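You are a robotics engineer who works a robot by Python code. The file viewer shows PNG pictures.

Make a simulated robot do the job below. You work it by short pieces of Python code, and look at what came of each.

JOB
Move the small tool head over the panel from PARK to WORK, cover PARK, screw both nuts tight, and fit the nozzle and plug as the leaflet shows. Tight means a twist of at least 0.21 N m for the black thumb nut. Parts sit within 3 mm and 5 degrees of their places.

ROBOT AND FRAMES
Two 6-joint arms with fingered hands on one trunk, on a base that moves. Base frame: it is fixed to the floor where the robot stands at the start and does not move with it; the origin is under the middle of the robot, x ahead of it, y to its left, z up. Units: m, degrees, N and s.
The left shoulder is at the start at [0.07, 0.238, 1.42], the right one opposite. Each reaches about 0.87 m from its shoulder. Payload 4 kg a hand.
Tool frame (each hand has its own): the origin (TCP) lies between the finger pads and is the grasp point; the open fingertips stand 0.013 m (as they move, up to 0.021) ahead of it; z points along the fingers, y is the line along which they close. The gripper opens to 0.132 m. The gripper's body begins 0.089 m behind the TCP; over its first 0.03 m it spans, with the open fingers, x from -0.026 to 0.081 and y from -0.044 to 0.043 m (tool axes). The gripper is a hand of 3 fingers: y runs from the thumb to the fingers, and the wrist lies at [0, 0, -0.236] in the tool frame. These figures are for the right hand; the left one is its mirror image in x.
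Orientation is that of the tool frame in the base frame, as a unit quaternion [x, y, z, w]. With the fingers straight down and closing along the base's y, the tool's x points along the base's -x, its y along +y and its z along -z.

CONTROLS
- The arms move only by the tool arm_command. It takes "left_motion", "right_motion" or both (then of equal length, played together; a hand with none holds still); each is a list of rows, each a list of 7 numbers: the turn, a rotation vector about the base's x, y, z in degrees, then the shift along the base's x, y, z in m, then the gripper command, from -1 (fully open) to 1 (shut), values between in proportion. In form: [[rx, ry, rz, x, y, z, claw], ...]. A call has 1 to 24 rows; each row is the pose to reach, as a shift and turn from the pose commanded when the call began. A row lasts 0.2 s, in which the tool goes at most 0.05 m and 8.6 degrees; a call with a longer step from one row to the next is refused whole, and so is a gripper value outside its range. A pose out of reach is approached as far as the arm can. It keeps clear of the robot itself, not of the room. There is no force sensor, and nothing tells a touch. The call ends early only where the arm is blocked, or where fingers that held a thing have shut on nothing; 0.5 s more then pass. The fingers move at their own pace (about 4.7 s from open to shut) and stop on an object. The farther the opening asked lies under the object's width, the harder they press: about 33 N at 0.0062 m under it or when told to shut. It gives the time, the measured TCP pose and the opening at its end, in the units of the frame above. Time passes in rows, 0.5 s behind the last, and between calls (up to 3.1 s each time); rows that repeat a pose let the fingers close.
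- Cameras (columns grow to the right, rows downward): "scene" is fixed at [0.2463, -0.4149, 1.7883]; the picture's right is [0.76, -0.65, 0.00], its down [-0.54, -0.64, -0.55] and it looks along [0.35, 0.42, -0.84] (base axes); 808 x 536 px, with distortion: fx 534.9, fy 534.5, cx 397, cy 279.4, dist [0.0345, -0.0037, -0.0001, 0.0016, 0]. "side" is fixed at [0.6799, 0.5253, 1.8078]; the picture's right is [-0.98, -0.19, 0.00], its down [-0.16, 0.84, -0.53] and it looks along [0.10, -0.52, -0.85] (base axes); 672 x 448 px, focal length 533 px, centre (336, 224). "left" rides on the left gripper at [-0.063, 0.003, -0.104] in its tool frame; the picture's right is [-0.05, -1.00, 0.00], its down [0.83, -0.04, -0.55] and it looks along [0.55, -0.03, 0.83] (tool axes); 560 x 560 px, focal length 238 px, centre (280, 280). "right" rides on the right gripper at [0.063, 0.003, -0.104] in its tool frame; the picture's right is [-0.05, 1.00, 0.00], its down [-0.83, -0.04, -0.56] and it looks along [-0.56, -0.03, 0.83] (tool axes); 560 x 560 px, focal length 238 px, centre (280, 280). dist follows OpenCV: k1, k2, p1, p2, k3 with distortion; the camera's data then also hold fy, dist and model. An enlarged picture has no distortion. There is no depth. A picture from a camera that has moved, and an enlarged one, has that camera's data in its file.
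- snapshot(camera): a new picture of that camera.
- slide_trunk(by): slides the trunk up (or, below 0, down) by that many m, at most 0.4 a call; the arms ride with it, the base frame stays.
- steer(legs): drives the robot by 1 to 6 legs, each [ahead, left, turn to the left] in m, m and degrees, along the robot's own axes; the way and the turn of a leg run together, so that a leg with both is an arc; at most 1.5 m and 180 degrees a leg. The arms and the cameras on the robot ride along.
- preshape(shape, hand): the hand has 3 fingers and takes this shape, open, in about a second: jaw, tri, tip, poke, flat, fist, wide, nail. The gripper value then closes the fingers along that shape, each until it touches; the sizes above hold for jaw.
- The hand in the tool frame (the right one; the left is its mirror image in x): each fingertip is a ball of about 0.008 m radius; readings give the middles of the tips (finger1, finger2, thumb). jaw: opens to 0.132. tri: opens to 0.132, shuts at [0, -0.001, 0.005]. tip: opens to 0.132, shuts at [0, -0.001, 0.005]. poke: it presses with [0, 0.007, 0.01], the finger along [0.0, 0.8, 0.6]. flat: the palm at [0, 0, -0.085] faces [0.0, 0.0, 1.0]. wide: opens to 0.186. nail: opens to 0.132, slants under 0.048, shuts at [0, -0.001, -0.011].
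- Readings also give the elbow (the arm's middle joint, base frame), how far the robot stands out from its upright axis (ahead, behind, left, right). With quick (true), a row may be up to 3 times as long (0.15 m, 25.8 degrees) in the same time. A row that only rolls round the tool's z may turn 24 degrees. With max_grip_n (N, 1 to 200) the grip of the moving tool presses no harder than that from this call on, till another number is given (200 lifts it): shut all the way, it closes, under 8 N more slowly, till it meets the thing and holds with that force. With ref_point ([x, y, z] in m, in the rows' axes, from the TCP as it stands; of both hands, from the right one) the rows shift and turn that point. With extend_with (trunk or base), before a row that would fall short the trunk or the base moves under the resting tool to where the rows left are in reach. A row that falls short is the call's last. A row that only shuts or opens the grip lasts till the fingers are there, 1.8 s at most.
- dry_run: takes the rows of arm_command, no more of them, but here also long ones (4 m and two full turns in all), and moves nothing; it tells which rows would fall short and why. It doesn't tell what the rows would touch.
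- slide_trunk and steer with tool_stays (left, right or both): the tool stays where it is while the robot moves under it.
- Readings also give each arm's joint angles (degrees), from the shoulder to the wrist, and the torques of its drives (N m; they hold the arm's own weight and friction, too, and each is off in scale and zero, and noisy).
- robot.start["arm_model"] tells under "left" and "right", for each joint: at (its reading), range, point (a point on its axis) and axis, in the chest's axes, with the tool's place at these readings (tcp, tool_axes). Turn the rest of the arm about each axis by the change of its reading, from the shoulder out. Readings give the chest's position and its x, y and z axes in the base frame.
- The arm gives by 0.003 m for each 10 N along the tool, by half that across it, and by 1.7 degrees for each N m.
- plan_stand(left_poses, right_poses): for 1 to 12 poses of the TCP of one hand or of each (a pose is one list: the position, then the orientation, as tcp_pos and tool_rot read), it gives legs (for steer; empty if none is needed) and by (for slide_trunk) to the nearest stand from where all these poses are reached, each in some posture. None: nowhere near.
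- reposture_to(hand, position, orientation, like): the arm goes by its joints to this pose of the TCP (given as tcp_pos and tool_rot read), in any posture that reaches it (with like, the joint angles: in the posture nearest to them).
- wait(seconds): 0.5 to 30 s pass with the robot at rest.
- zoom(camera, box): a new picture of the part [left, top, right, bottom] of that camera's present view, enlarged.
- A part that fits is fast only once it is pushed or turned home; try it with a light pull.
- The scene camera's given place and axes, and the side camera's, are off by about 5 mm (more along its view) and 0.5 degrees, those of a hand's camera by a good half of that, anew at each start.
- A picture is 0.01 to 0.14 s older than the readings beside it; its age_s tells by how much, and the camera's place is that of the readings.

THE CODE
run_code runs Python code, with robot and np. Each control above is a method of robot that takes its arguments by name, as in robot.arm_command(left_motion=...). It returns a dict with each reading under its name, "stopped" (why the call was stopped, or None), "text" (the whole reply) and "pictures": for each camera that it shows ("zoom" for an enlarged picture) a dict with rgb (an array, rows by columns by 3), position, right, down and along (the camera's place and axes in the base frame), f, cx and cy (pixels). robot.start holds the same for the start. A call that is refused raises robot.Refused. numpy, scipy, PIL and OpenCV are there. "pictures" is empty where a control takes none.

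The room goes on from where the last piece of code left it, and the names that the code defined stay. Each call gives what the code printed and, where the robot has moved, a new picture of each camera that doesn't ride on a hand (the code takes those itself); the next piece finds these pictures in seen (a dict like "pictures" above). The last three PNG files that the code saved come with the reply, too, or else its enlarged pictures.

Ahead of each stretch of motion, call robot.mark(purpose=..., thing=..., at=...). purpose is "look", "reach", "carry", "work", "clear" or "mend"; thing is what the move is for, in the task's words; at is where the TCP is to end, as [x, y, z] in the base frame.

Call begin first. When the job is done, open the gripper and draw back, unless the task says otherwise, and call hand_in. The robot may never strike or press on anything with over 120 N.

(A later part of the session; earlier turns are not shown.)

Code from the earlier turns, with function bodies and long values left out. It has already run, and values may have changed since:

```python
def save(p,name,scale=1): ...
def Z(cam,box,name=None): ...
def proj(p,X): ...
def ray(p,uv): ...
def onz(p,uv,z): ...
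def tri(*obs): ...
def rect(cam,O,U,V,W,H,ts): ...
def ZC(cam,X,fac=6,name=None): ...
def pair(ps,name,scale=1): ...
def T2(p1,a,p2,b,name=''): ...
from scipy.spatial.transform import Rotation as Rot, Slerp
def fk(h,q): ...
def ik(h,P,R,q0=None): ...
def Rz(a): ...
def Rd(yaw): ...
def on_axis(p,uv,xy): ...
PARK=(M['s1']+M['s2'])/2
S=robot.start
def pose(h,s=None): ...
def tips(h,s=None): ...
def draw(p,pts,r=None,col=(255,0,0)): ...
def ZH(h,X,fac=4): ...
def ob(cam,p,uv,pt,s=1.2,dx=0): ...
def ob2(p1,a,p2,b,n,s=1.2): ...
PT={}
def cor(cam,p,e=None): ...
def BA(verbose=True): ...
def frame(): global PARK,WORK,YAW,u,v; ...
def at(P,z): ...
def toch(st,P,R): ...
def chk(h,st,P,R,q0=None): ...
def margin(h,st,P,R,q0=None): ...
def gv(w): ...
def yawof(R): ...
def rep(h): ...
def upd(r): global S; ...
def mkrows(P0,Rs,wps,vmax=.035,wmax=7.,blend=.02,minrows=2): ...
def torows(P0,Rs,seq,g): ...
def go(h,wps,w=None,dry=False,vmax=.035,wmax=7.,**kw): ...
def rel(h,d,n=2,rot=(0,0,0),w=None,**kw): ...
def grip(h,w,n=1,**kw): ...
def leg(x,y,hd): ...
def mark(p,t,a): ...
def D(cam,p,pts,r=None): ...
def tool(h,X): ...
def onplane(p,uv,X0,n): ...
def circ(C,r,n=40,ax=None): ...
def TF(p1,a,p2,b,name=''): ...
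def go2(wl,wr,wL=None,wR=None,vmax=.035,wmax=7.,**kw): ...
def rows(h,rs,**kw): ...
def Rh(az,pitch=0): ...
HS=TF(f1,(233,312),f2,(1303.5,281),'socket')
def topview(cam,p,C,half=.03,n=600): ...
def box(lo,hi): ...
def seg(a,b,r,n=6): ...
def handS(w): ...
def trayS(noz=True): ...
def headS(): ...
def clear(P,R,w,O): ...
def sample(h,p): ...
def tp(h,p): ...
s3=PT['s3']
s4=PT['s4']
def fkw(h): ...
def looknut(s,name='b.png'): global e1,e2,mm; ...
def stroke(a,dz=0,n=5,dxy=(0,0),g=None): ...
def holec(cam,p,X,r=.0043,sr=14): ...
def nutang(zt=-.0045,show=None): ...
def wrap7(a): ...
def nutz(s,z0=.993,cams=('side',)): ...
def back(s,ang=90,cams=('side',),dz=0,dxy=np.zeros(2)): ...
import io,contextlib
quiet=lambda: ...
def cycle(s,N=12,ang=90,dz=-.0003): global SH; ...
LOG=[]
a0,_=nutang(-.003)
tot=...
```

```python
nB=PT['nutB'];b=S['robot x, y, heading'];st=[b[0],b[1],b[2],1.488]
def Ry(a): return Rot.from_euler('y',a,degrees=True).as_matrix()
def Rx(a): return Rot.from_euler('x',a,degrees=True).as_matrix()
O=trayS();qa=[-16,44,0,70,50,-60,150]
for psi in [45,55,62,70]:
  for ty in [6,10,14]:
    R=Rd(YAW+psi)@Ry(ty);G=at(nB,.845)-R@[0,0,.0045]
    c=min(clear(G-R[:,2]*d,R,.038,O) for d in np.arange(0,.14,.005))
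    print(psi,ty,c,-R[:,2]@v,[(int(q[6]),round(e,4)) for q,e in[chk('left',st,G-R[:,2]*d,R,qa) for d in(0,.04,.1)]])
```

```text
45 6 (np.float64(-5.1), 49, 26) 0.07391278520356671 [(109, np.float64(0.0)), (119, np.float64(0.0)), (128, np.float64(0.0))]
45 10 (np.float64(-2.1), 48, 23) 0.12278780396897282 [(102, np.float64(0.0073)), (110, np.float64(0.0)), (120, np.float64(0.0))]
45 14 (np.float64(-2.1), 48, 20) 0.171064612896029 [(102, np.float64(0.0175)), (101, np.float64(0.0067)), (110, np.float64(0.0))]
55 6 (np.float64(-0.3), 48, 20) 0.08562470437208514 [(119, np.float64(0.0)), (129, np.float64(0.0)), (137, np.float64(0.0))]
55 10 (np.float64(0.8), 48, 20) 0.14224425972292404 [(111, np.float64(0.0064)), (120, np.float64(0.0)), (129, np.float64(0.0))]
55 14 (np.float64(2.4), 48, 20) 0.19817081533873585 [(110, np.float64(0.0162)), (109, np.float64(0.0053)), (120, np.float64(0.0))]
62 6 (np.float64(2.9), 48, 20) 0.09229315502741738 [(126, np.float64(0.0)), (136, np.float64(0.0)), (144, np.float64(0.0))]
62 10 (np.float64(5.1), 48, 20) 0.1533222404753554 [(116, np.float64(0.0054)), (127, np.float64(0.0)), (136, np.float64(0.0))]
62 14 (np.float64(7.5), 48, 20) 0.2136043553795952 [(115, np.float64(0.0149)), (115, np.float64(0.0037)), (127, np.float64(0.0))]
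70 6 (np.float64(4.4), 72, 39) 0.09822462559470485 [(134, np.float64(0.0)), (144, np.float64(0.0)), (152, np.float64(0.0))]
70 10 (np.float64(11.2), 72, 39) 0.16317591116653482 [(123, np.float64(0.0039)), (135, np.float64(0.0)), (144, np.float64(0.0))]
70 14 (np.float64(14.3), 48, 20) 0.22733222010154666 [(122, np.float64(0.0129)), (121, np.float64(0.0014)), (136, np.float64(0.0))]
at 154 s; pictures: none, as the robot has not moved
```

```python
for psi,ty,tx in [(70,8,0),(70,8,3),(70,8,-3),(72,9,0)]:
    R=Rd(YAW+psi)@Ry(ty)@Rx(tx);G=at(nB,.845)-R@[0,0,.0045]
    c=min(clear(G-R[:,2]*d,R,.038,O) for d in np.arange(0,.14,.005))
    print(psi,ty,tx,c,chk('left',st,G,R,qa),chk('left',st[:3]+[1.468],G,R,qa)[0])
RB=Rd(YAW+70)@Ry(8);GB=at(nB,.845)-RB@[0,0,.0045]
P,R=pose('left')
wp=[(at(P+.004*v,1.018),None,.02),(at(P+.06*v,1.03),Rd(YAW-80)),(at(PARK+.1*v-.04*u,1.025),Rd(YAW-10)),(at(nB+.03*v-.02*u,1.0),Rd(YAW+65)@Ry(5)),(GB-.1*RB[:,2]+.012*v,RB),(GB-.03*RB[:,2],RB,.025)]
go('left',wp,dry=True,wmax=8.4)
print([min(clear(p,r,.038,trayS())[0],clear(p,r,.038,headS())[0]) for p,r in mkrows(P,R,wp,wmax=8.4)])
q=S['left_joint angles']
for p,r in mkrows(P,R,wp,wmax=8.4)[::2]:
    q,e=chk('left',st,p,r,q);print(p,q.round(),round(e,4))
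```

```text
70 8 0 (np.float64(7.7), 72, 39) (array([ 20.5105,  42.4425,   0.    ,  16.008 ,  55.9108, -61.7454, 127.382 ]), np.float64(3.257909474409836e-11)) [  9.0984  45.4429   0.      34.0827  60.1521 -66.4077 137.0187]
70 8 3 (np.float64(11.1), 72, 39) (array([ 12.341 ,  43.6366,   0.    ,  25.9725,  62.0956, -61.1526, 130.5192]), np.float64(4.14676306366614e-11)) [  4.6247  46.5312   0.      38.2123  64.9962 -63.7673 137.5899]
70 8 -3 (np.float64(5.2), 72, 39) (array([ 25.2193,  41.6824,   0.    ,  10.77  ,  50.6323, -61.8243, 127.1032]), np.float64(0.003402219191847017)) [ 14.4878  44.2242   0.      28.4259  54.88   -68.3793 135.6651]
72 9 0 (np.float64(9.1), 72, 39) (array([ 23.7594,  42.412 ,   0.    ,  10.7715,  56.1175, -60.9127, 125.9371]), np.float64(0.0013324206433219042)) [ 10.4965  45.3999   0.      31.6617  60.9623 -66.6054 136.9537]
28 every row is in reach
left fingertips at the last pose, as now bent (base frame): [[0.81, 0.275, 0.873], [0.794, 0.257, 0.877], [0.83, 0.241, 0.876]]
[np.float64(14.5), np.float64(25.2), np.float64(41.0), np.float64(55.4), np.float64(71.4), np.float64(88.6), np.float64(108.7), np.float64(131.6), np.float64(156.7), np.float64(175.5), np.float64(158.4), np.float64(136.8), np.float64(117.1), np.float64(98.5), np.float64(75.8), np.float64(54.1), np.float64(37.4), np.float64(29.9), np.float64(34.5), np.float64(20.8), np.float64(21.1), np.float64(35.7), np.float64(40.1), np.float64(35.3), np.float64(29.0), np.float64(22.4), np.float64(15.8), np.float64(13.5)]
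[ 0.7116 -0.1843  0.9932] [  24.    1.    0.   76.    0. -100.   13.] 0.0
[ 0.7179 -0.1676  1.0208] [  23.    3.    0.   82.    3. -105.   18.] 0.0
[ 0.733  -0.1231  1.0292] [  20.   10.    0.   87.   10. -107.   34.] 0.0
[ 0.7413 -0.078   1.0287] [  15.   18.    0.   91.   18. -107.   51.] 0.0
[ 0.749  -0.0329  1.0275] [  11.   26.    0.   94.   26. -105.   69.] 0.0
[0.7567 0.0122 1.0264] [   5.   35.    0.   96.   35. -101.   87.] 0.0
[0.7645 0.0574 1.025 ] [ -0.  44.   0.  97.  44. -94. 104.] 0.0
[0.7729 0.1049 1.0205] [ -7.  54.   0.  95.  54. -86. 120.] 0.0
[0.7814 0.153  1.015 ] [-15.  63.   0.  91.  65. -77. 133.] 0.0
[0.7899 0.2011 1.0096] [-23.  71.   0.  86.  76. -67. 143.] 0.0
[0.7984 0.2492 1.0042] [-30.  77.   0.  79.  88. -60. 150.] 0.0
[0.8113 0.2813 0.9848] [-22.  69.   0.  68.  85. -65. 152.] 0.0
[0.8241 0.2687 0.9308] [ -1.  54.   0.  50.  69. -71. 145.] 0.0
[0.8174 0.257  0.8872] [  6.  48.   0.  39.  63. -68. 140.] 0.0
at 154 s; pictures: scene, side
```

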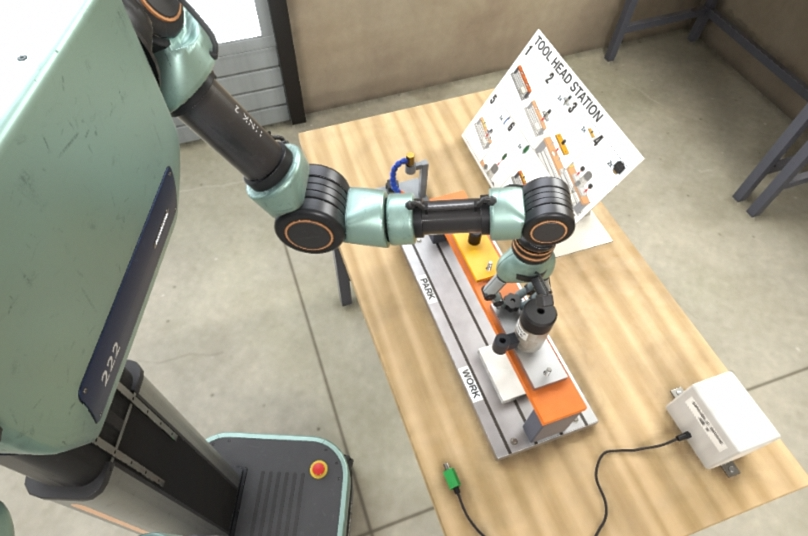

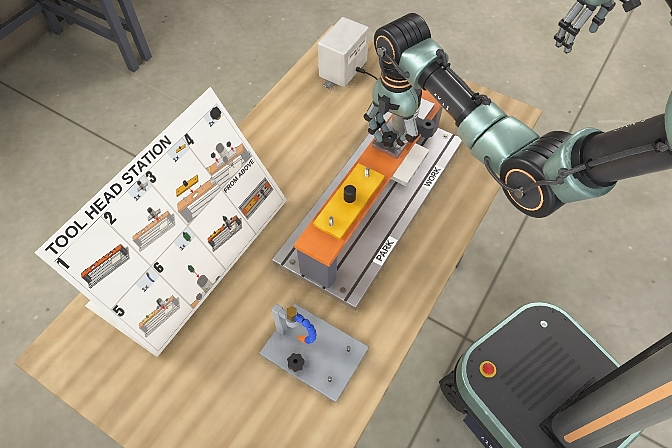

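```python
TB=Ry(7)@Rx(3);RB=Rd(YAW+70)@TB;GB=at(nB,.845)-RB@[0,.0008,.0045]
wp[-2]=(GB-.1*RB[:,2]+.012*v,RB);wp[-1]=(GB-.028*RB[:,2],RB,.025)
print(min(min(clear(p,r,.038,trayS())[0],clear(p,r,.038,headS())[0]) for p,r in mkrows(P,R,wp,wmax=8.2)),clear(GB,RB,.038,O))
mark('clear','nut',wp[0][0]);grip('left',.039,1)
mark('reach','second nut',GB);go('left',wp,wmax=8.2)
m1=ZH('left',nB,2.5);sample('left',m1);save(D('left',m1,[nB]),'a.png',2)
e1=ZC('scene',at(s3,1.0),6);e2=ZC('side',at(s3,1.0),6);pair([e1,e2],'b.png')
```

```text
14.2 (np.float64(9.2), 72, 39)
left [ 0.7118 -0.1853  0.9871] yaw -120.77 zax [-0.0062 -0.0012 -1.    ] w 0.0384 q [23.6, 0.6, 0.0, 75.0, 0.9, -98.7, 12.3] tq [10.48, 0.9, -0.02, 4.36, 0.15, 0.04, -0.04] stop None
[[-0.0123, 0.0278, 0.0058], [0.0123, 0.0277, 0.0048], [0.0004, -0.0285, 0.0046]]
left [0.8144 0.2548 0.8762] yaw 49.73 zax [-0.0407 -0.1308 -0.9906] w 0.0384 q [0.7, 48.1, 0.0, 44.1, 66.2, -63.7, 141.4] tq [3.77, 18.67, 0.04, 1.89, 0.21, -0.01, -0.01] stop None
at 163 s; pictures: scene, side, a.png, b.png
```

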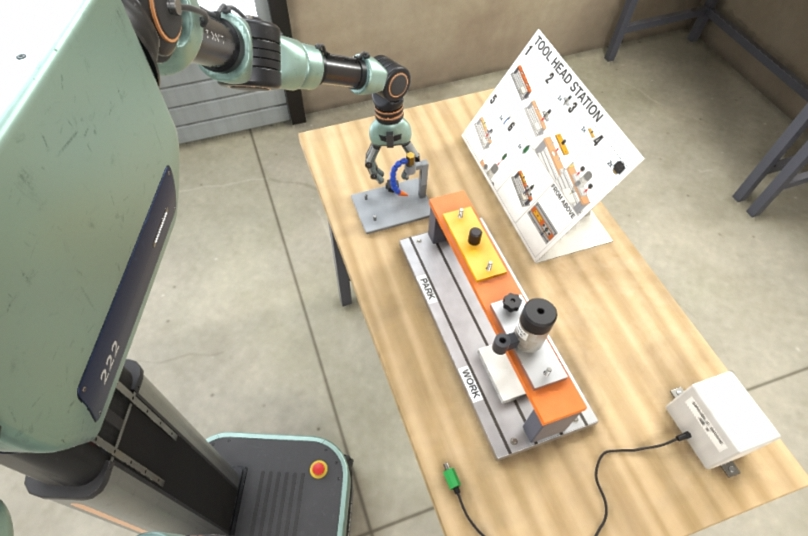

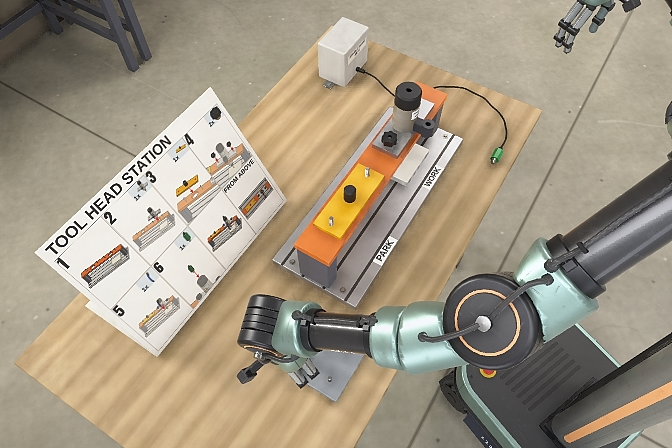

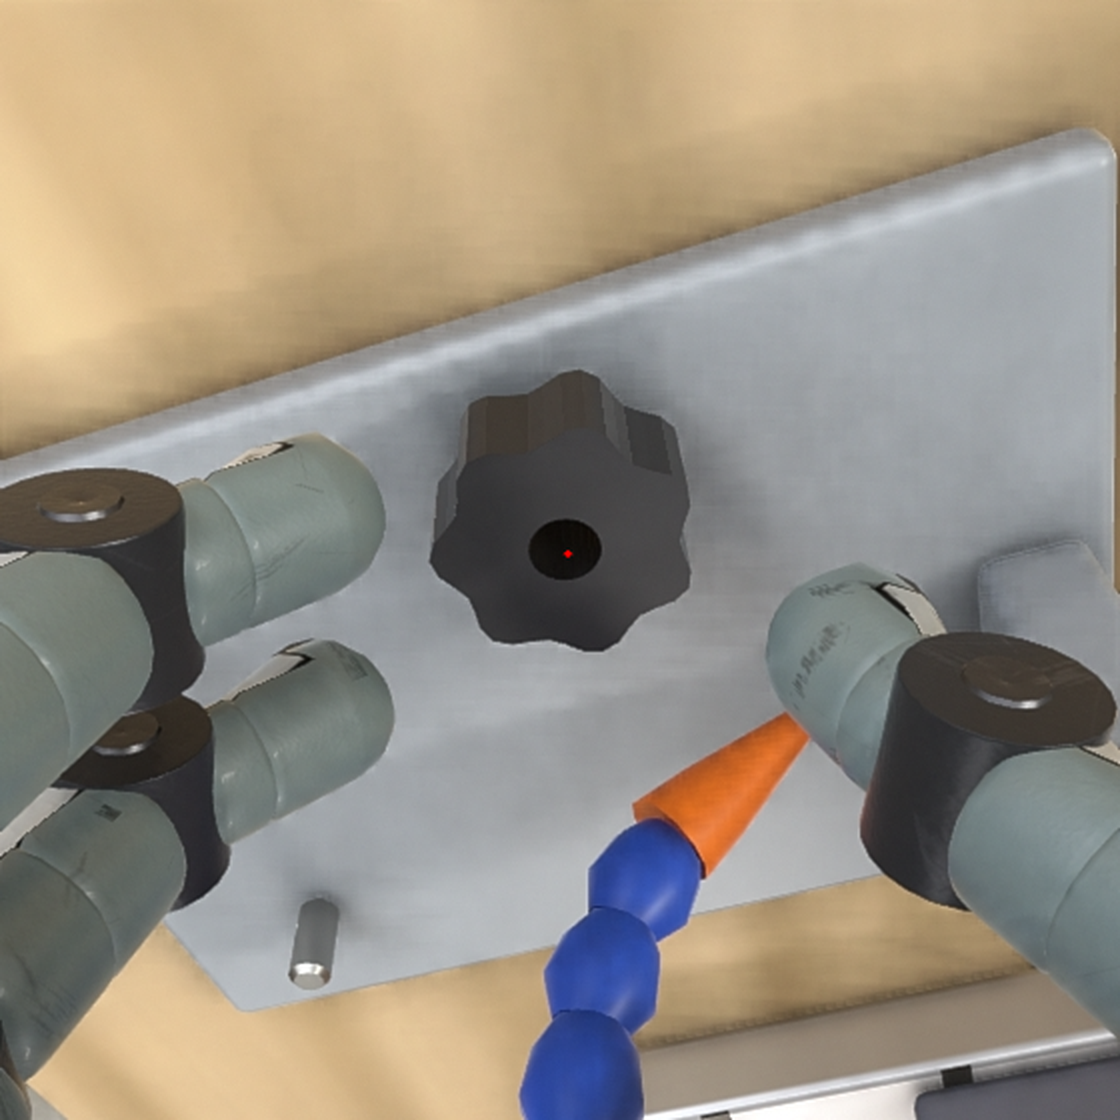

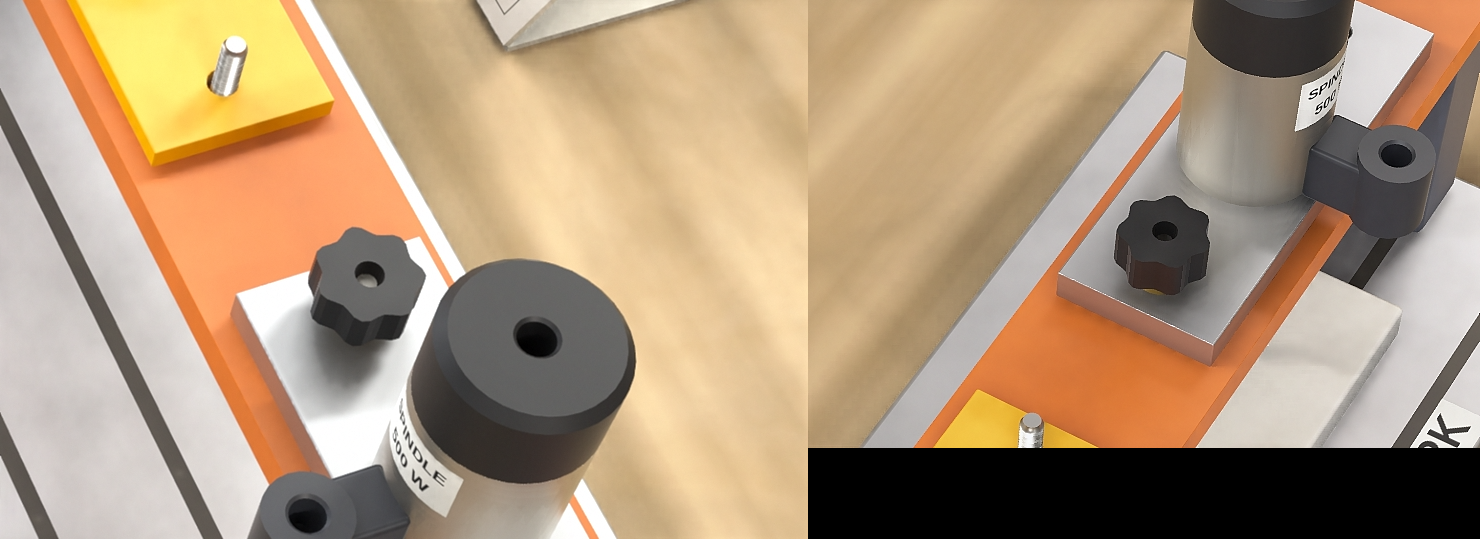

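```python
P,R=pose('left');nt=onz(tp('left',m1),(565/2,549.5/2),tool('left',nB)[2]);want=(nB-GB)@RB;print(nt,tool('left',nB),want)
d=R@(nt-want)
go('left',[(P+d,None,.012)])
grip('left',0,1,max_grip_n=12)
m2=ZH('left',(280,262),3);sample('left',m2)
P,R=pose('left');R4=Rd(YAW-55)@TB
A4=at(s4,1.016)-R4@want
wp=[(P-.03*R[:,2],None,.015),(GB-.1*RB[:,2]+.012*v,RB),(at(nB+.03*v-.02*u,1.01),Rd(YAW+65)@TB),(at(PARK+.1*v-.02*u,1.035),Rd(YAW+10)@TB),(at(s3+.06*v+.03*u,1.085),Rd(YAW-45)@TB),(at(s3+.035*u,1.096),R4),(at(s4+.02*u,1.096),R4),(at(A4-.006*v,1.06),R4),(A4,R4,.02)]
q=S['left_joint angles'];ok=True
for p,r in mkrows(P,R,wp,wmax=8.2):
    q,e=chk('left',st,p,r,q);c=min(clear(p,r,.024,trayS())[0],clear(p,r,.024,headS())[0]);ok&=e<1e-3 and c>4;print(p,q.round(),round(e,4),c)
go('left',wp,dry=True,wmax=8.2)
save(m2,'a.png',2)
```

```text
[0.0004 0.0011 0.0242] [ 0.0006 -0.      0.0242] [ 0.0009  0.0004 -0.0027]
left [0.8131 0.2526 0.8507] yaw 49.72 zax [-0.0434 -0.1299 -0.9906] w 0.0384 q [7.7, 44.3, 0.0, 33.1, 62.8, -61.3, 135.2] tq [4.63, 16.85, 0.0, 1.83, -0.01, 0.03, -0.06] stop None
left [0.8134 0.2528 0.8507] yaw 49.72 zax [-0.0434 -0.1299 -0.9906] w 0.0255 q [7.7, 44.3, 0.0, 33.2, 62.7, -61.2, 135.2] tq [4.23, 16.83, 0.08, 2.1, 0.13, -0.03, 0.01] stop None
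[[-0.0127, 0.0209, 0.0049], [0.0121, 0.0201, 0.0055], [0.0003, -0.0202, 0.0036]]
[0.8136 0.2535 0.8559] [  8.  45.   0.  32.  63. -62. 134.] 0.0 14.7
[0.8142 0.2552 0.8692] [  4.  47.   0.  39.  65. -63. 138.] 0.0 16.3
[0.8159 0.2596 0.8905] [ -1.  50.   0.  46.  68. -65. 142.] 0.0 19.2
[0.8192 0.2679 0.922 ] [ -7.  55.   0.  53.  73. -66. 146.] 0.0 27.5
[0.8187 0.276  0.9553] [-15.  62.   0.  61.  81. -65. 149.] 0.0 37.7
[0.811  0.2819 0.9881] [-27.  73.   0.  68.  94. -59. 150.] 0.0 46.1
[0.8044 0.2716 1.0092] [-41.  84.   0.  74. 107. -51. 147.] 0.0 45.3
[0.8009 0.2405 1.015 ] [-33.  80.   0.  78.  97. -57. 148.] 0.0 30.3
[0.7978 0.2065 1.0187] [-23.  73.   0.  81.  85. -66. 146.] 0.0 34.6
[0.7948 0.1725 1.0224] [-14.  66.   0.  83.  76. -75. 142.] 0.0 35.1
[0.7917 0.1385 1.0262] [ -7.  60.   0.  85.  67. -84. 137.] 0.0 52.4
[0.7887 0.1045 1.0299] [  0.  53.   0.  86.  60. -91. 130.] 0.0 79.8
[0.7856 0.0708 1.0338] [  6.  46.   0.  86.  52. -97. 123.] 0.0 108.1
[0.7824 0.0393 1.0397] [  11.   40.    0.   86.   46. -103.  116.] 0.0 139.0
[0.7792 0.0097 1.047 ] [  15.   35.    0.   85.   39. -107.  108.] 0.0 167.3
[ 0.776  -0.0198  1.0545] [  19.   29.    0.   84.   33. -111.  100.] 0.0 167.4
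[ 0.7727 -0.0493  1.0619] [  23.   24.    0.   83.   26. -114.   91.] 0.0 142.9
[ 0.7695 -0.0788  1.0693] [  27.   19.    0.   81.   20. -115.   82.] 0.0018 120.8
[ 0.7663 -0.1084  1.0767] [  30.   15.    0.   78.   15. -115.   74.] 0.0058 101.4
[ 0.762  -0.1384  1.084 ] [  34.   10.    0.   75.    9. -115.   66.] 0.0068 82.3
[ 0.7543 -0.1705  1.0906] [  37.    5.    0.   71.    4. -115.   60.] 0.0051 56.7
[ 0.743  -0.2029  1.0951] [  40.    1.    0.   68.   -0. -115.   58.] 0.0006 31.4
[ 0.7281 -0.2342  1.096 ] [  42.   -3.    0.   64.   -3. -114.   59.] 0.0 11.9
[ 0.7121 -0.2653  1.096 ] [  45.   -7.    0.   59.   -6. -111.   61.] 0.0 13.0
[ 0.6962 -0.2961  1.0958] [  48.  -10.    0.   53.   -7. -109.   64.] 0.0 21.7
[ 0.6796 -0.3147  1.084 ] [  49.  -12.    0.   48.   -8. -105.   66.] 0.0 23.2
[ 0.6671 -0.3162  1.0593] [  47.  -13.    0.   47.   -9. -102.   66.] 0.0 16.7
[ 0.6651 -0.3141  1.0379] [ 46. -13.   0.  45.  -9. -99.  67.] 0.0 11.9
[ 0.6659 -0.3119  1.0202] [ 46. -12.   0.  41.  -9. -96.  67.] 0.0 9.9
[ 0.6662 -0.3111  1.0132] [ 46. -12.   0.  40.  -8. -94.  67.] 0.0 9.1
30 left hand would fall short: row 10, 11, 12 (row 10: joint 5 at its end (1 is at the shoulder); short by 0.037 m and 10.0 degrees; another posture of the arm reaches the last pose; with extend_with the robot looks for a place from which the rows are in reach)
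left fingertips at the last pose, as now bent (base frame): [[0.689, -0.318, 1.006], [0.682, -0.295, 1.009], [0.647, -0.317, 1.01]]
at 166 s; pictures: scene, side, a.png
```

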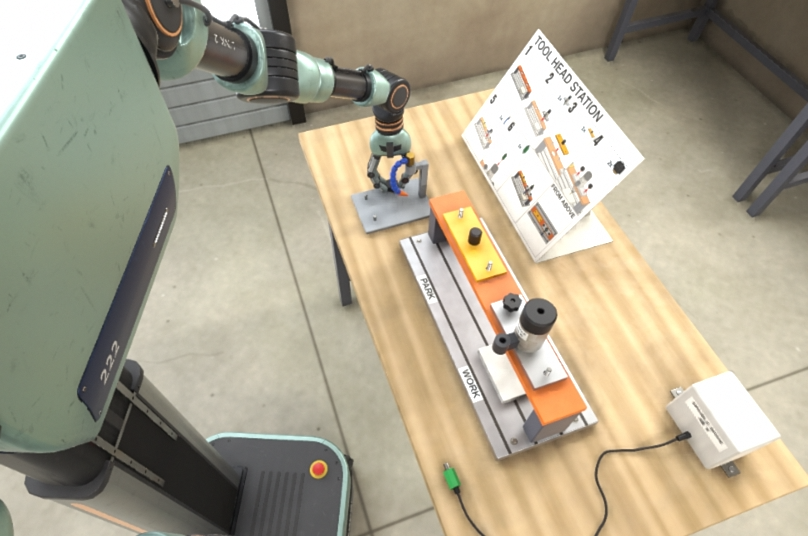

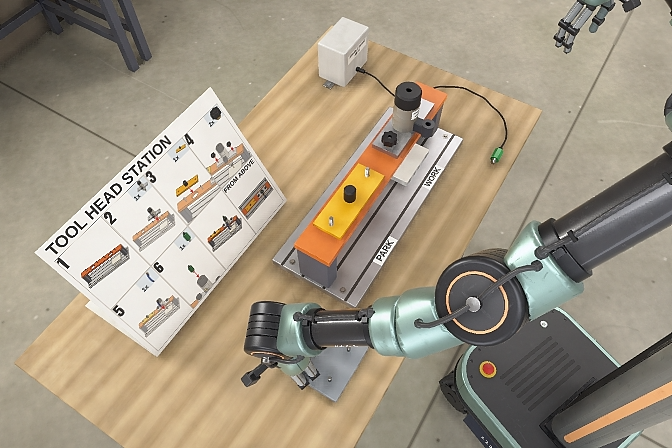

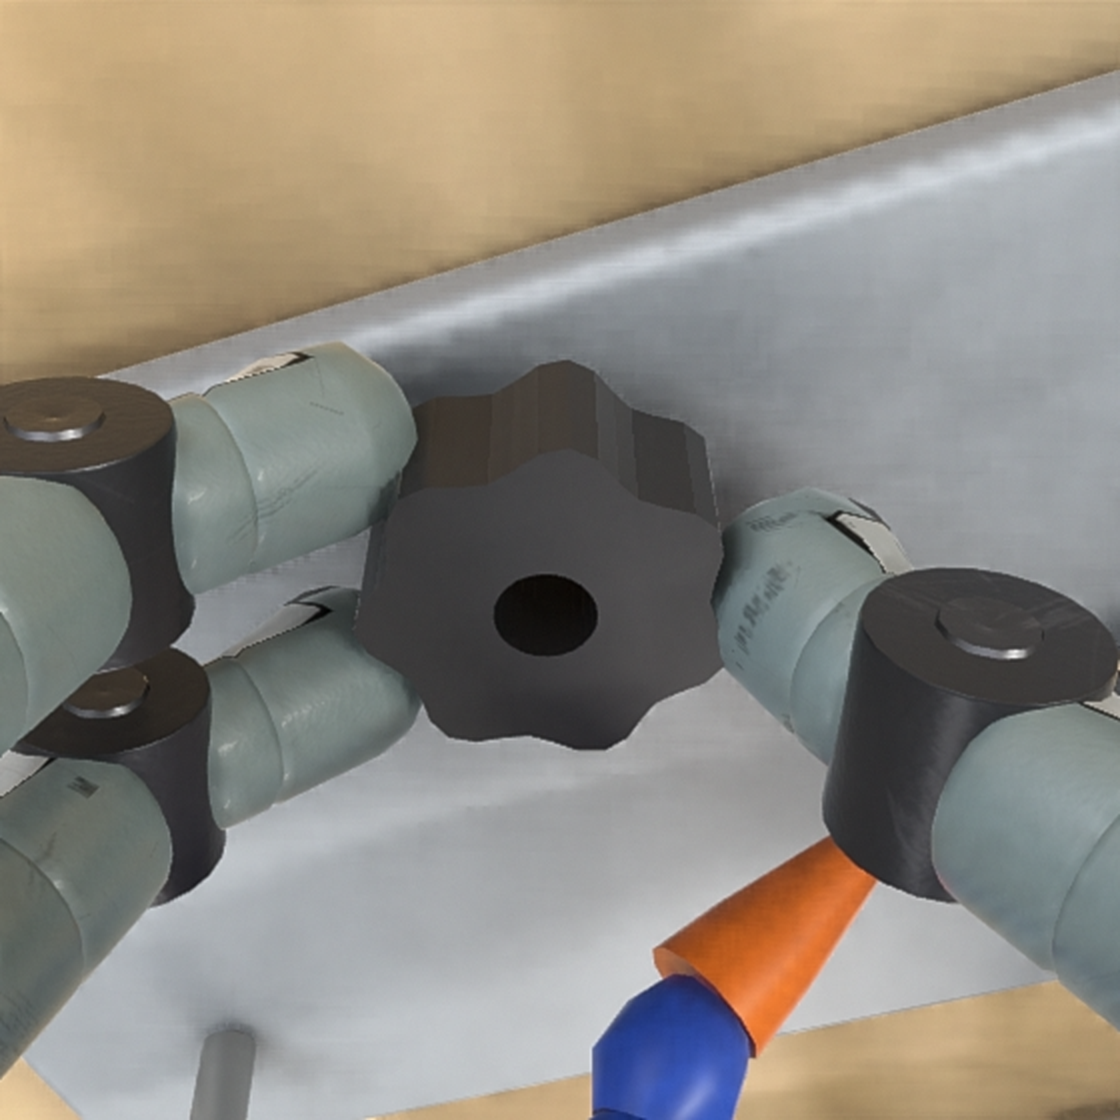

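```python
def test(wp,w,obs,wmax=8.2,show=False,vmax=.035):
    P,R=pose('left');q=S['left_joint angles'];E=[];C=[];Q=[]
    for p,r in mkrows(P,R,wp,vmax,wmax):
        q,e=chk('left',st,p,r,q);c=min(clear(p,r,w,o)[0] for o in obs);E.append(e);C.append(c);Q.append(q)
        if show: print(p,q.round(),round(e,4),c)
    print('n',len(E),'err',round(max(E),4),'clear',min(C),'qmin',np.min(Q,0).round(),'qmax',np.max(Q,0).round());return max(E)<1e-3 and min(C)>3 and abs(np.array(Q)[:,5]).max()<114
wp=[(P-.03*R[:,2],None,.015),(at(nB+.025*v-.02*u,.905),RB),(at(nB+.015*v-.09*u,.925),Rd(YAW+55)),(at(nB-.05*v-.11*u,.96),Rd(YAW+35)),(at(PARK+.12*v-.08*u,1.015),Rd(YAW+5)),(at(PARK-.02*v,1.05),Rd(YAW-30)),(at(s3+.045*u,1.094),Rd(YAW-55)),(at(s4+.02*u,1.096),Rd(YAW-55)),(at(A4-.006*v,1.06),R4),(A4,R4,.02)]
if test(wp,.025,[trayS(),headS()]):
    mark('carry','second nut',at(s4,.99));go('left',wp,wmax=8.2)
    m3=ZH('left',(280,262),3);sample('left',m3);save(m3,'a.png',2)
    e1=ZC('scene',at(s4,1.0),6);e2=ZC('side',at(s4,1.0),6);T=[s4,at(s4,1.016)];pair([D('scene',e1,T),D('side',e2,T)],'b.png')
```

```text
n 31 err 0.2397 clear 9.1 qmin [-66.  45.   0.  32.  61. -64.  45.] qmax [  8. 147.   0. 113. 164.  21. 163.]
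at 166 s; pictures: none, as the robot has not moved
```

```python
wp=[(P-.03*R[:,2],None,.015),(GB-.1*RB[:,2]+.012*v,RB),(at(nB+.02*v-.015*u,1.0),Rd(YAW+62)),(at(PARK+.1*v-.03*u,1.03),Rd(YAW+10)),(at(PARK-.03*v,1.05),Rd(YAW-25)),(at(s3+.045*u,1.094),Rd(YAW-55)),(at(s4+.02*u,1.096),Rd(YAW-55)),(at(A4-.006*v,1.06),R4),(A4,R4,.02)]
if test(wp,.025,[trayS(),headS()]):
    go('left',wp,dry=True,wmax=8.2)
    mark('carry','second nut',at(s4,.99));go('left',wp,wmax=8.2)
    m3=ZH('left',(280,262),3);sample('left',m3);save(m3,'a.png',2)
    e1=ZC('scene',at(s4,1.0),6);e2=ZC('side',at(s4,1.0),6);T=[s4,at(s4,1.016)];pair([D('scene',e1,T),D('side',e2,T)],'b.png')
```

```text
n 30 err 0.0 clear 9.1 qmin [ -34.  -13.    0.   32.  -10. -112.   58.] qmax [ 46.  79.   0.  95.  85. -55. 159.]
30 every row is in reach
left fingertips at the last pose, as now bent (base frame): [[0.689, -0.318, 1.006], [0.682, -0.295, 1.009], [0.647, -0.317, 1.01]]
left [ 0.6667 -0.3119  1.013 ] yaw -75.32 zax [-0.0826  0.1019 -0.9914] w 0.0249 q [45.9, -12.4, 0.0, 40.9, -8.5, -94.7, 67.0] tq [12.85, -3.28, -0.08, 4.53, -0.07, -0.12, -0.05] stop None
at 173 s; pictures: scene, side, a.png, b.png
```

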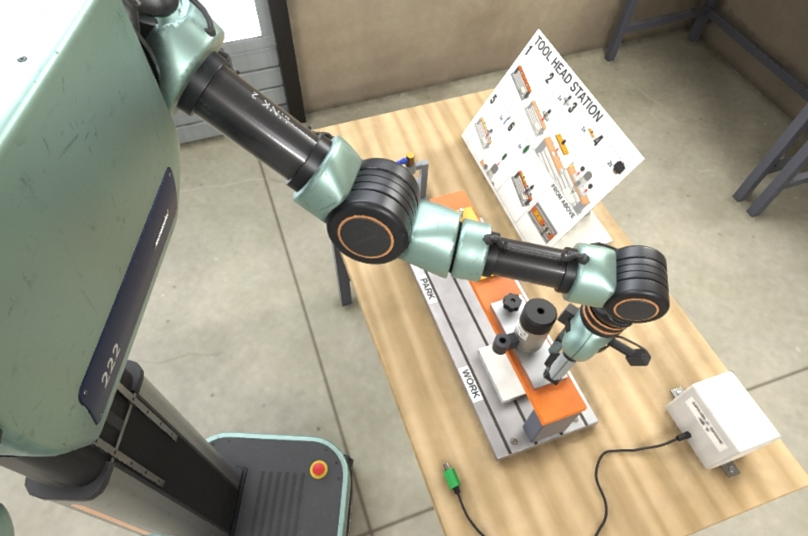

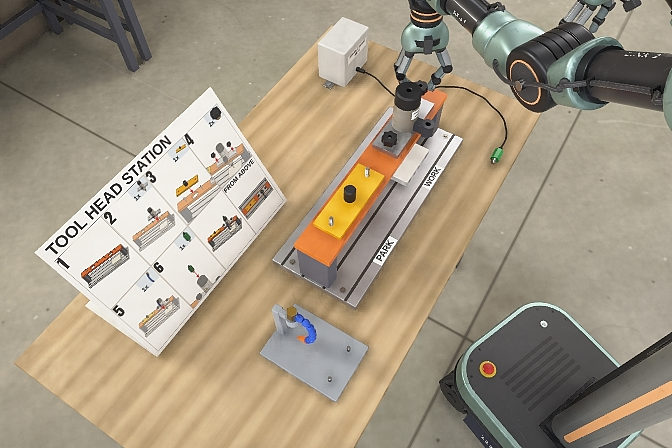

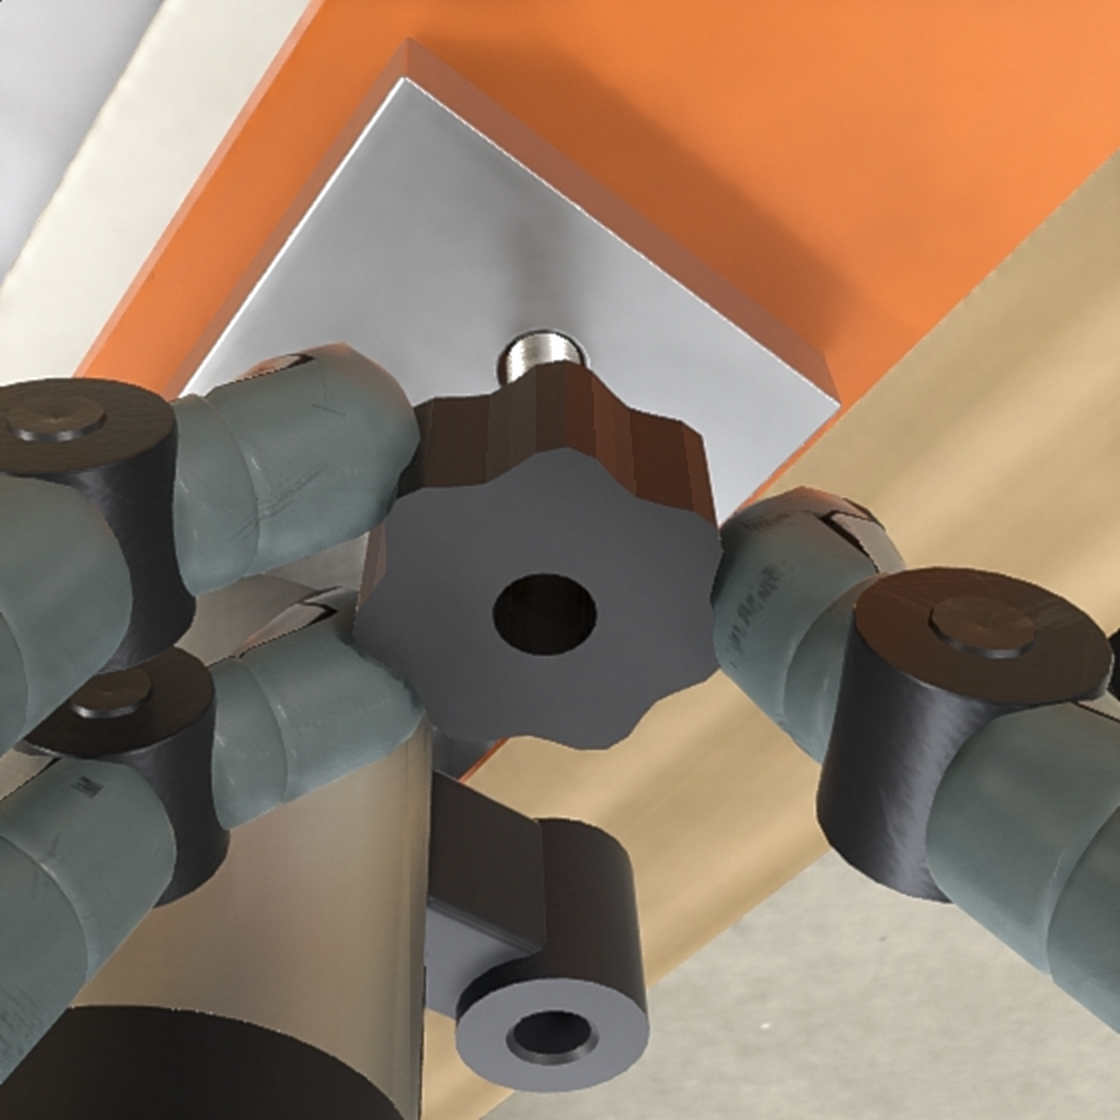

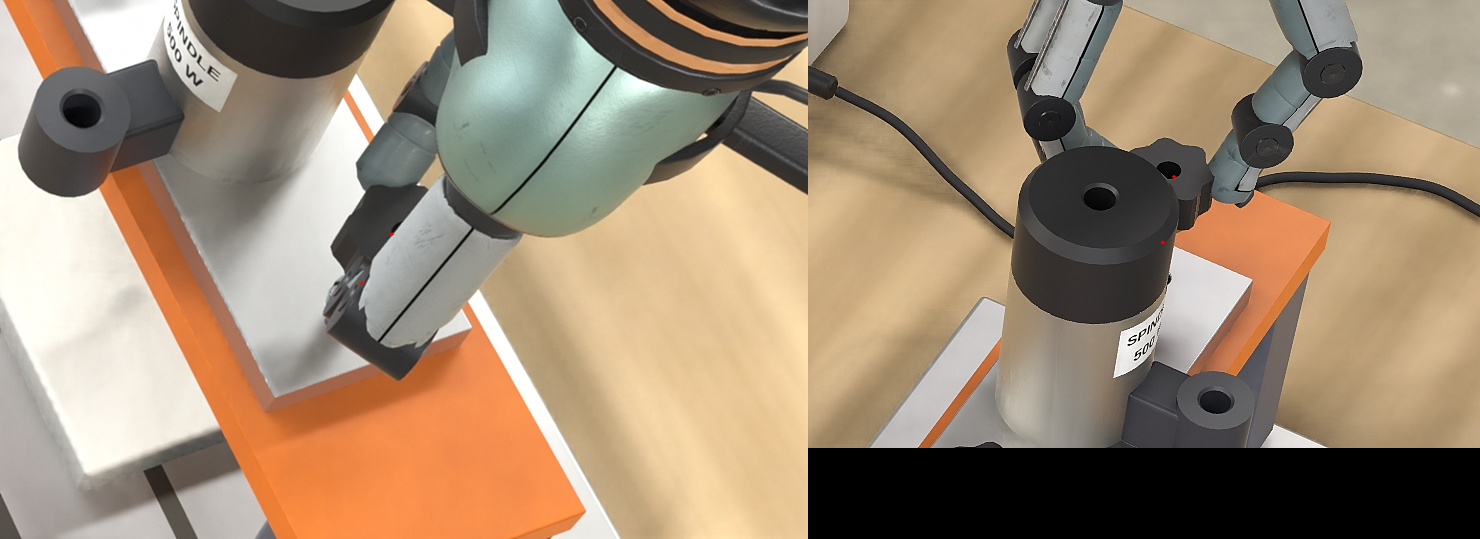

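```python
P,R=pose('left')
X=tri((cor('side',e2),(1169-808,171)),(cor('left',m3),(544.5/2,614/2)));print(X,s4-X[0])
print('scene',tri((cor('side',e2),(1169-808,171)),(cor('scene',e1),(406,236))))
q=cor('left',m3);sb=onz(q,(543.5/2,369/2),.968);print('stud base',sb-s4,'sock',onz(q,(552.5/2,1036/2),HS[2])-HS)
for z in(1.015,1.016,1.017): print(z,s4-onz(cor('side',e2),(1169-808,171),z),sb-onz(q,(544.5/2,614/2),z))
```

```text
(array([ 0.6689, -0.3126,  1.016 ]), [0.0005, 0.0005]) [-0.0023  0.0021 -0.0311]
scene (array([ 0.6687, -0.3131,  1.0159]), [0.0003, 0.0003])
stud base [-0.      0.0017 -0.0169] sock [0.0005 0.0002 0.    ]
1.015 [-0.0018  0.0033 -0.0301] [-0.0025  0.003  -0.047 ]
1.016 [-0.0018  0.0023 -0.0311] [-0.0028  0.0038 -0.048 ]
1.017 [-0.0018  0.0012 -0.0321] [-0.0031  0.0045 -0.049 ]
at 173 s; pictures: none, as the robot has not moved
```

```python
rows('left',[[0,0,0,-.002,.0027,-z] for z in [.001,.004,.007,.009,.012,.016,.019,.0215]])
m4=ZH('left',(280,262),3);sample('left',m4);save(m4,'a.png',2)
e1=ZC('scene',at(s4,1.0),6);e2=ZC('side',at(s4,1.0),6);T=[s4,at(s4,.996)];pair([D('scene',e1,T),D('side',e2,T)],'b.png')
P,R=pose('left');print([(a,clear(P,Rz(a)@R,.038,headS())[0]) for a in(0,-80,-90,-95,-100)],[(psi,clear(P,Rd(YAW+psi),.038,headS())[0]) for psi in(-49,-51,-53,-141,-143)])
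```

```text
left [ 0.6647 -0.3103  0.9931] yaw -75.33 zax [-0.0799  0.1022 -0.9916] w 0.0234 q [46.0, -12.1, 0.0, 36.9, -8.3, -90.9, 67.4] tq [12.05, -3.12, 0.13, 3.58, 0.2, -0.09, -0.03] stop None
[(0, np.float64(8.0)), (-80, np.float64(16.2)), (-90, np.float64(8.8)), (-95, np.float64(4.5)), (-100, np.float64(0.2))] [(-49, np.float64(0.5)), (-51, np.float64(2.1)), (-53, np.float64(3.6)), (-141, np.float64(6.3)), (-143, np.float64(4.5))]
at 175 s; pictures: scene, side, a.png, b.png
```

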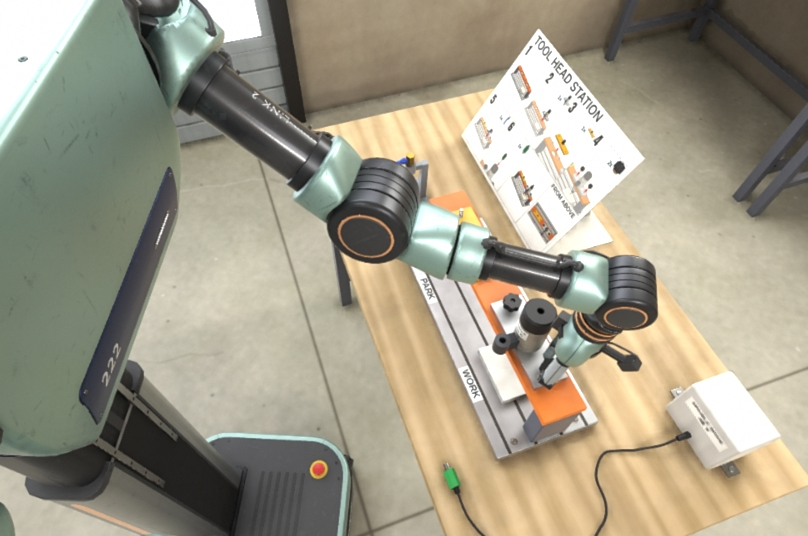

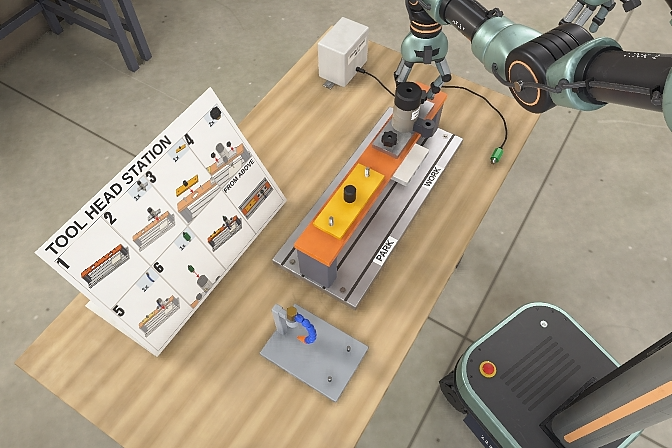

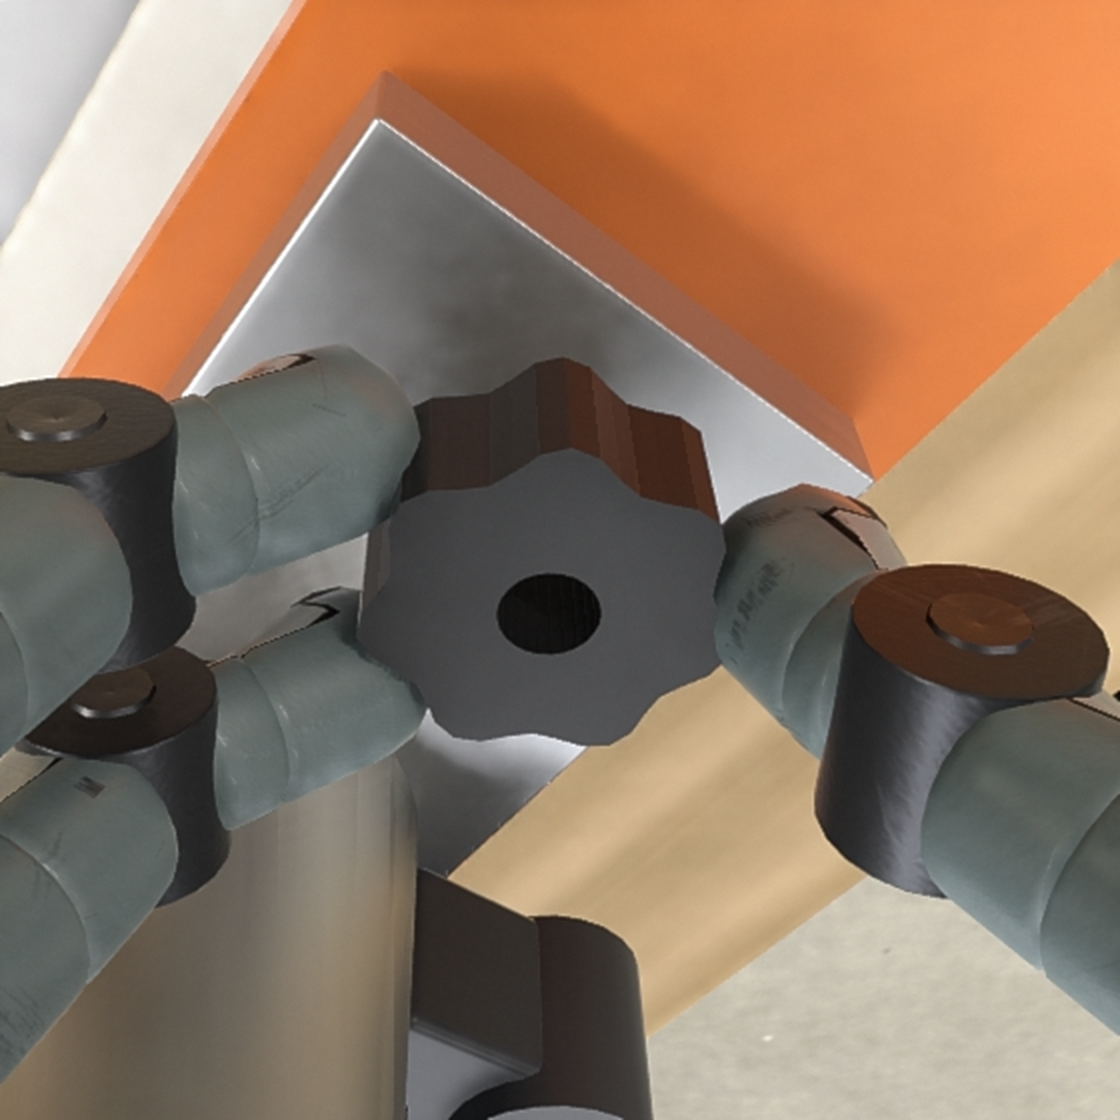

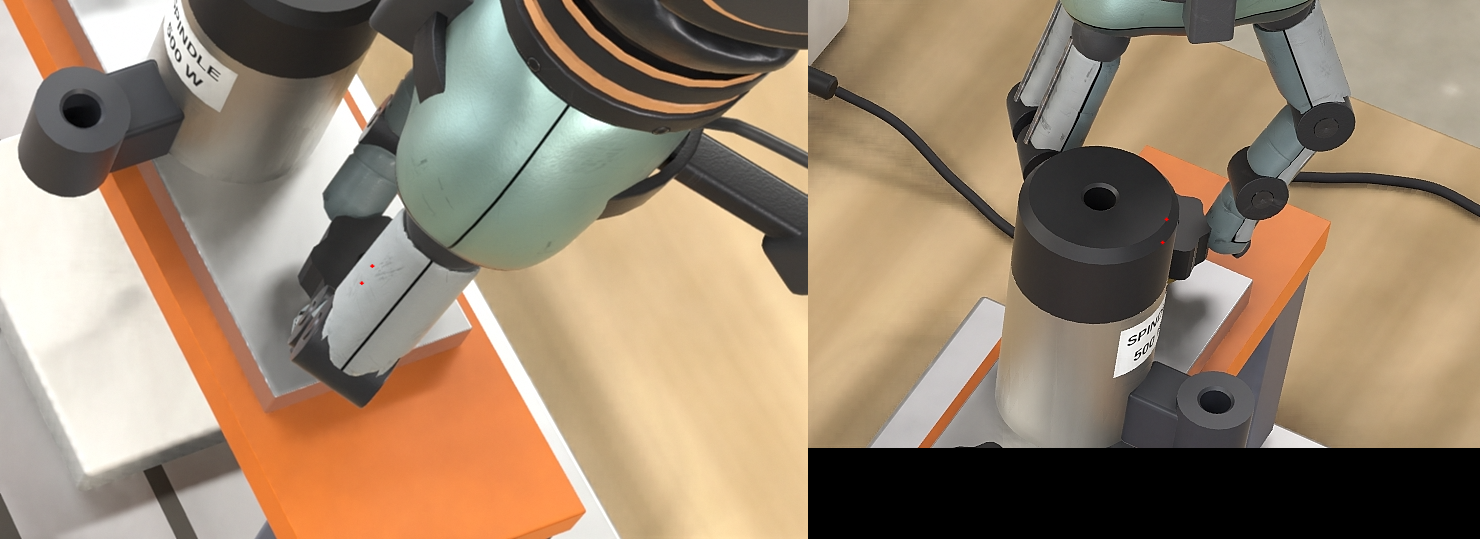

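```python
nt=onz(tp('left',m4),(549/2,613.5/2),-.0027);off=R@nt;print(nt,off)
mark('work','second nut',at(s4,.988))
rows('left',[[0,0,-90*t,0,0,-.001-.0005*t] for t in np.arange(1,12)/11],ref_point=[float(off[0]),float(off[1]),0])
LOG=[];nutz(s4,.996,('scene',))
grip('left',.039,1);nutz(s4,.996,('scene',));print(LOG)
e1=ZC('scene',at(s4,1.0),6)
R5=Rd(YAW-53);go('left',[(at(s4,.9915)-R5@[.0002,.0008,0],R5)],wmax=8.4)
print(nutang(-.0045,'a.png'));pair([D('scene',e1,T),ZC('scene',at(s4,1.0),6)],'b.png')
```

```text
[-0.0003  0.0011 -0.0027] [ 0.0014 -0.0002  0.0026]
left [ 0.6661 -0.3078  0.9922] yaw -156.23 zax [ 0.09    0.0962 -0.9913] w 0.0231 q [37.6, -15.8, 0.0, 50.2, -19.9, -90.0, -13.2] tq [10.19, -5.25, 0.0, 3.48, 0.53, -0.12, -0.08] stop None
left [ 0.6674 -0.3083  0.9909] yaw -156.35 zax [ 0.0885  0.0938 -0.9916] w 0.0383 q [37.6, -15.8, 0.0, 49.9, -19.9, -89.8, -13.0] tq [12.22, -3.79, 0.0, 4.13, -0.04, 0.0, -0.02] stop None
[[-0.012, 0.0267, 0.0051], [0.0115, 0.0265, 0.0056], [0.0, -0.0282, 0.0041]]
['  nut scene [370.3321 264.046 ] 22 [ 0.6665 -0.3099  0.9962]', '  nut scene [370.3321 264.046 ] 22 [ 0.6665 -0.3099  0.9962]']
left [ 0.6639 -0.3107  0.9916] yaw -73.58 zax [-0.0072  0.0004 -1.    ] w 0.0383 q [36.7, -12.9, 0.0, 52.9, -10.0, -90.5, 67.3] tq [11.61, -3.54, 0.02, 4.51, 0.12, 0.04, -0.02] stop None
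(np.float64(10.0), array([-0.    ,  0.0023, -0.0045]))
at 182 s; pictures: scene, side, a.png, b.png
```

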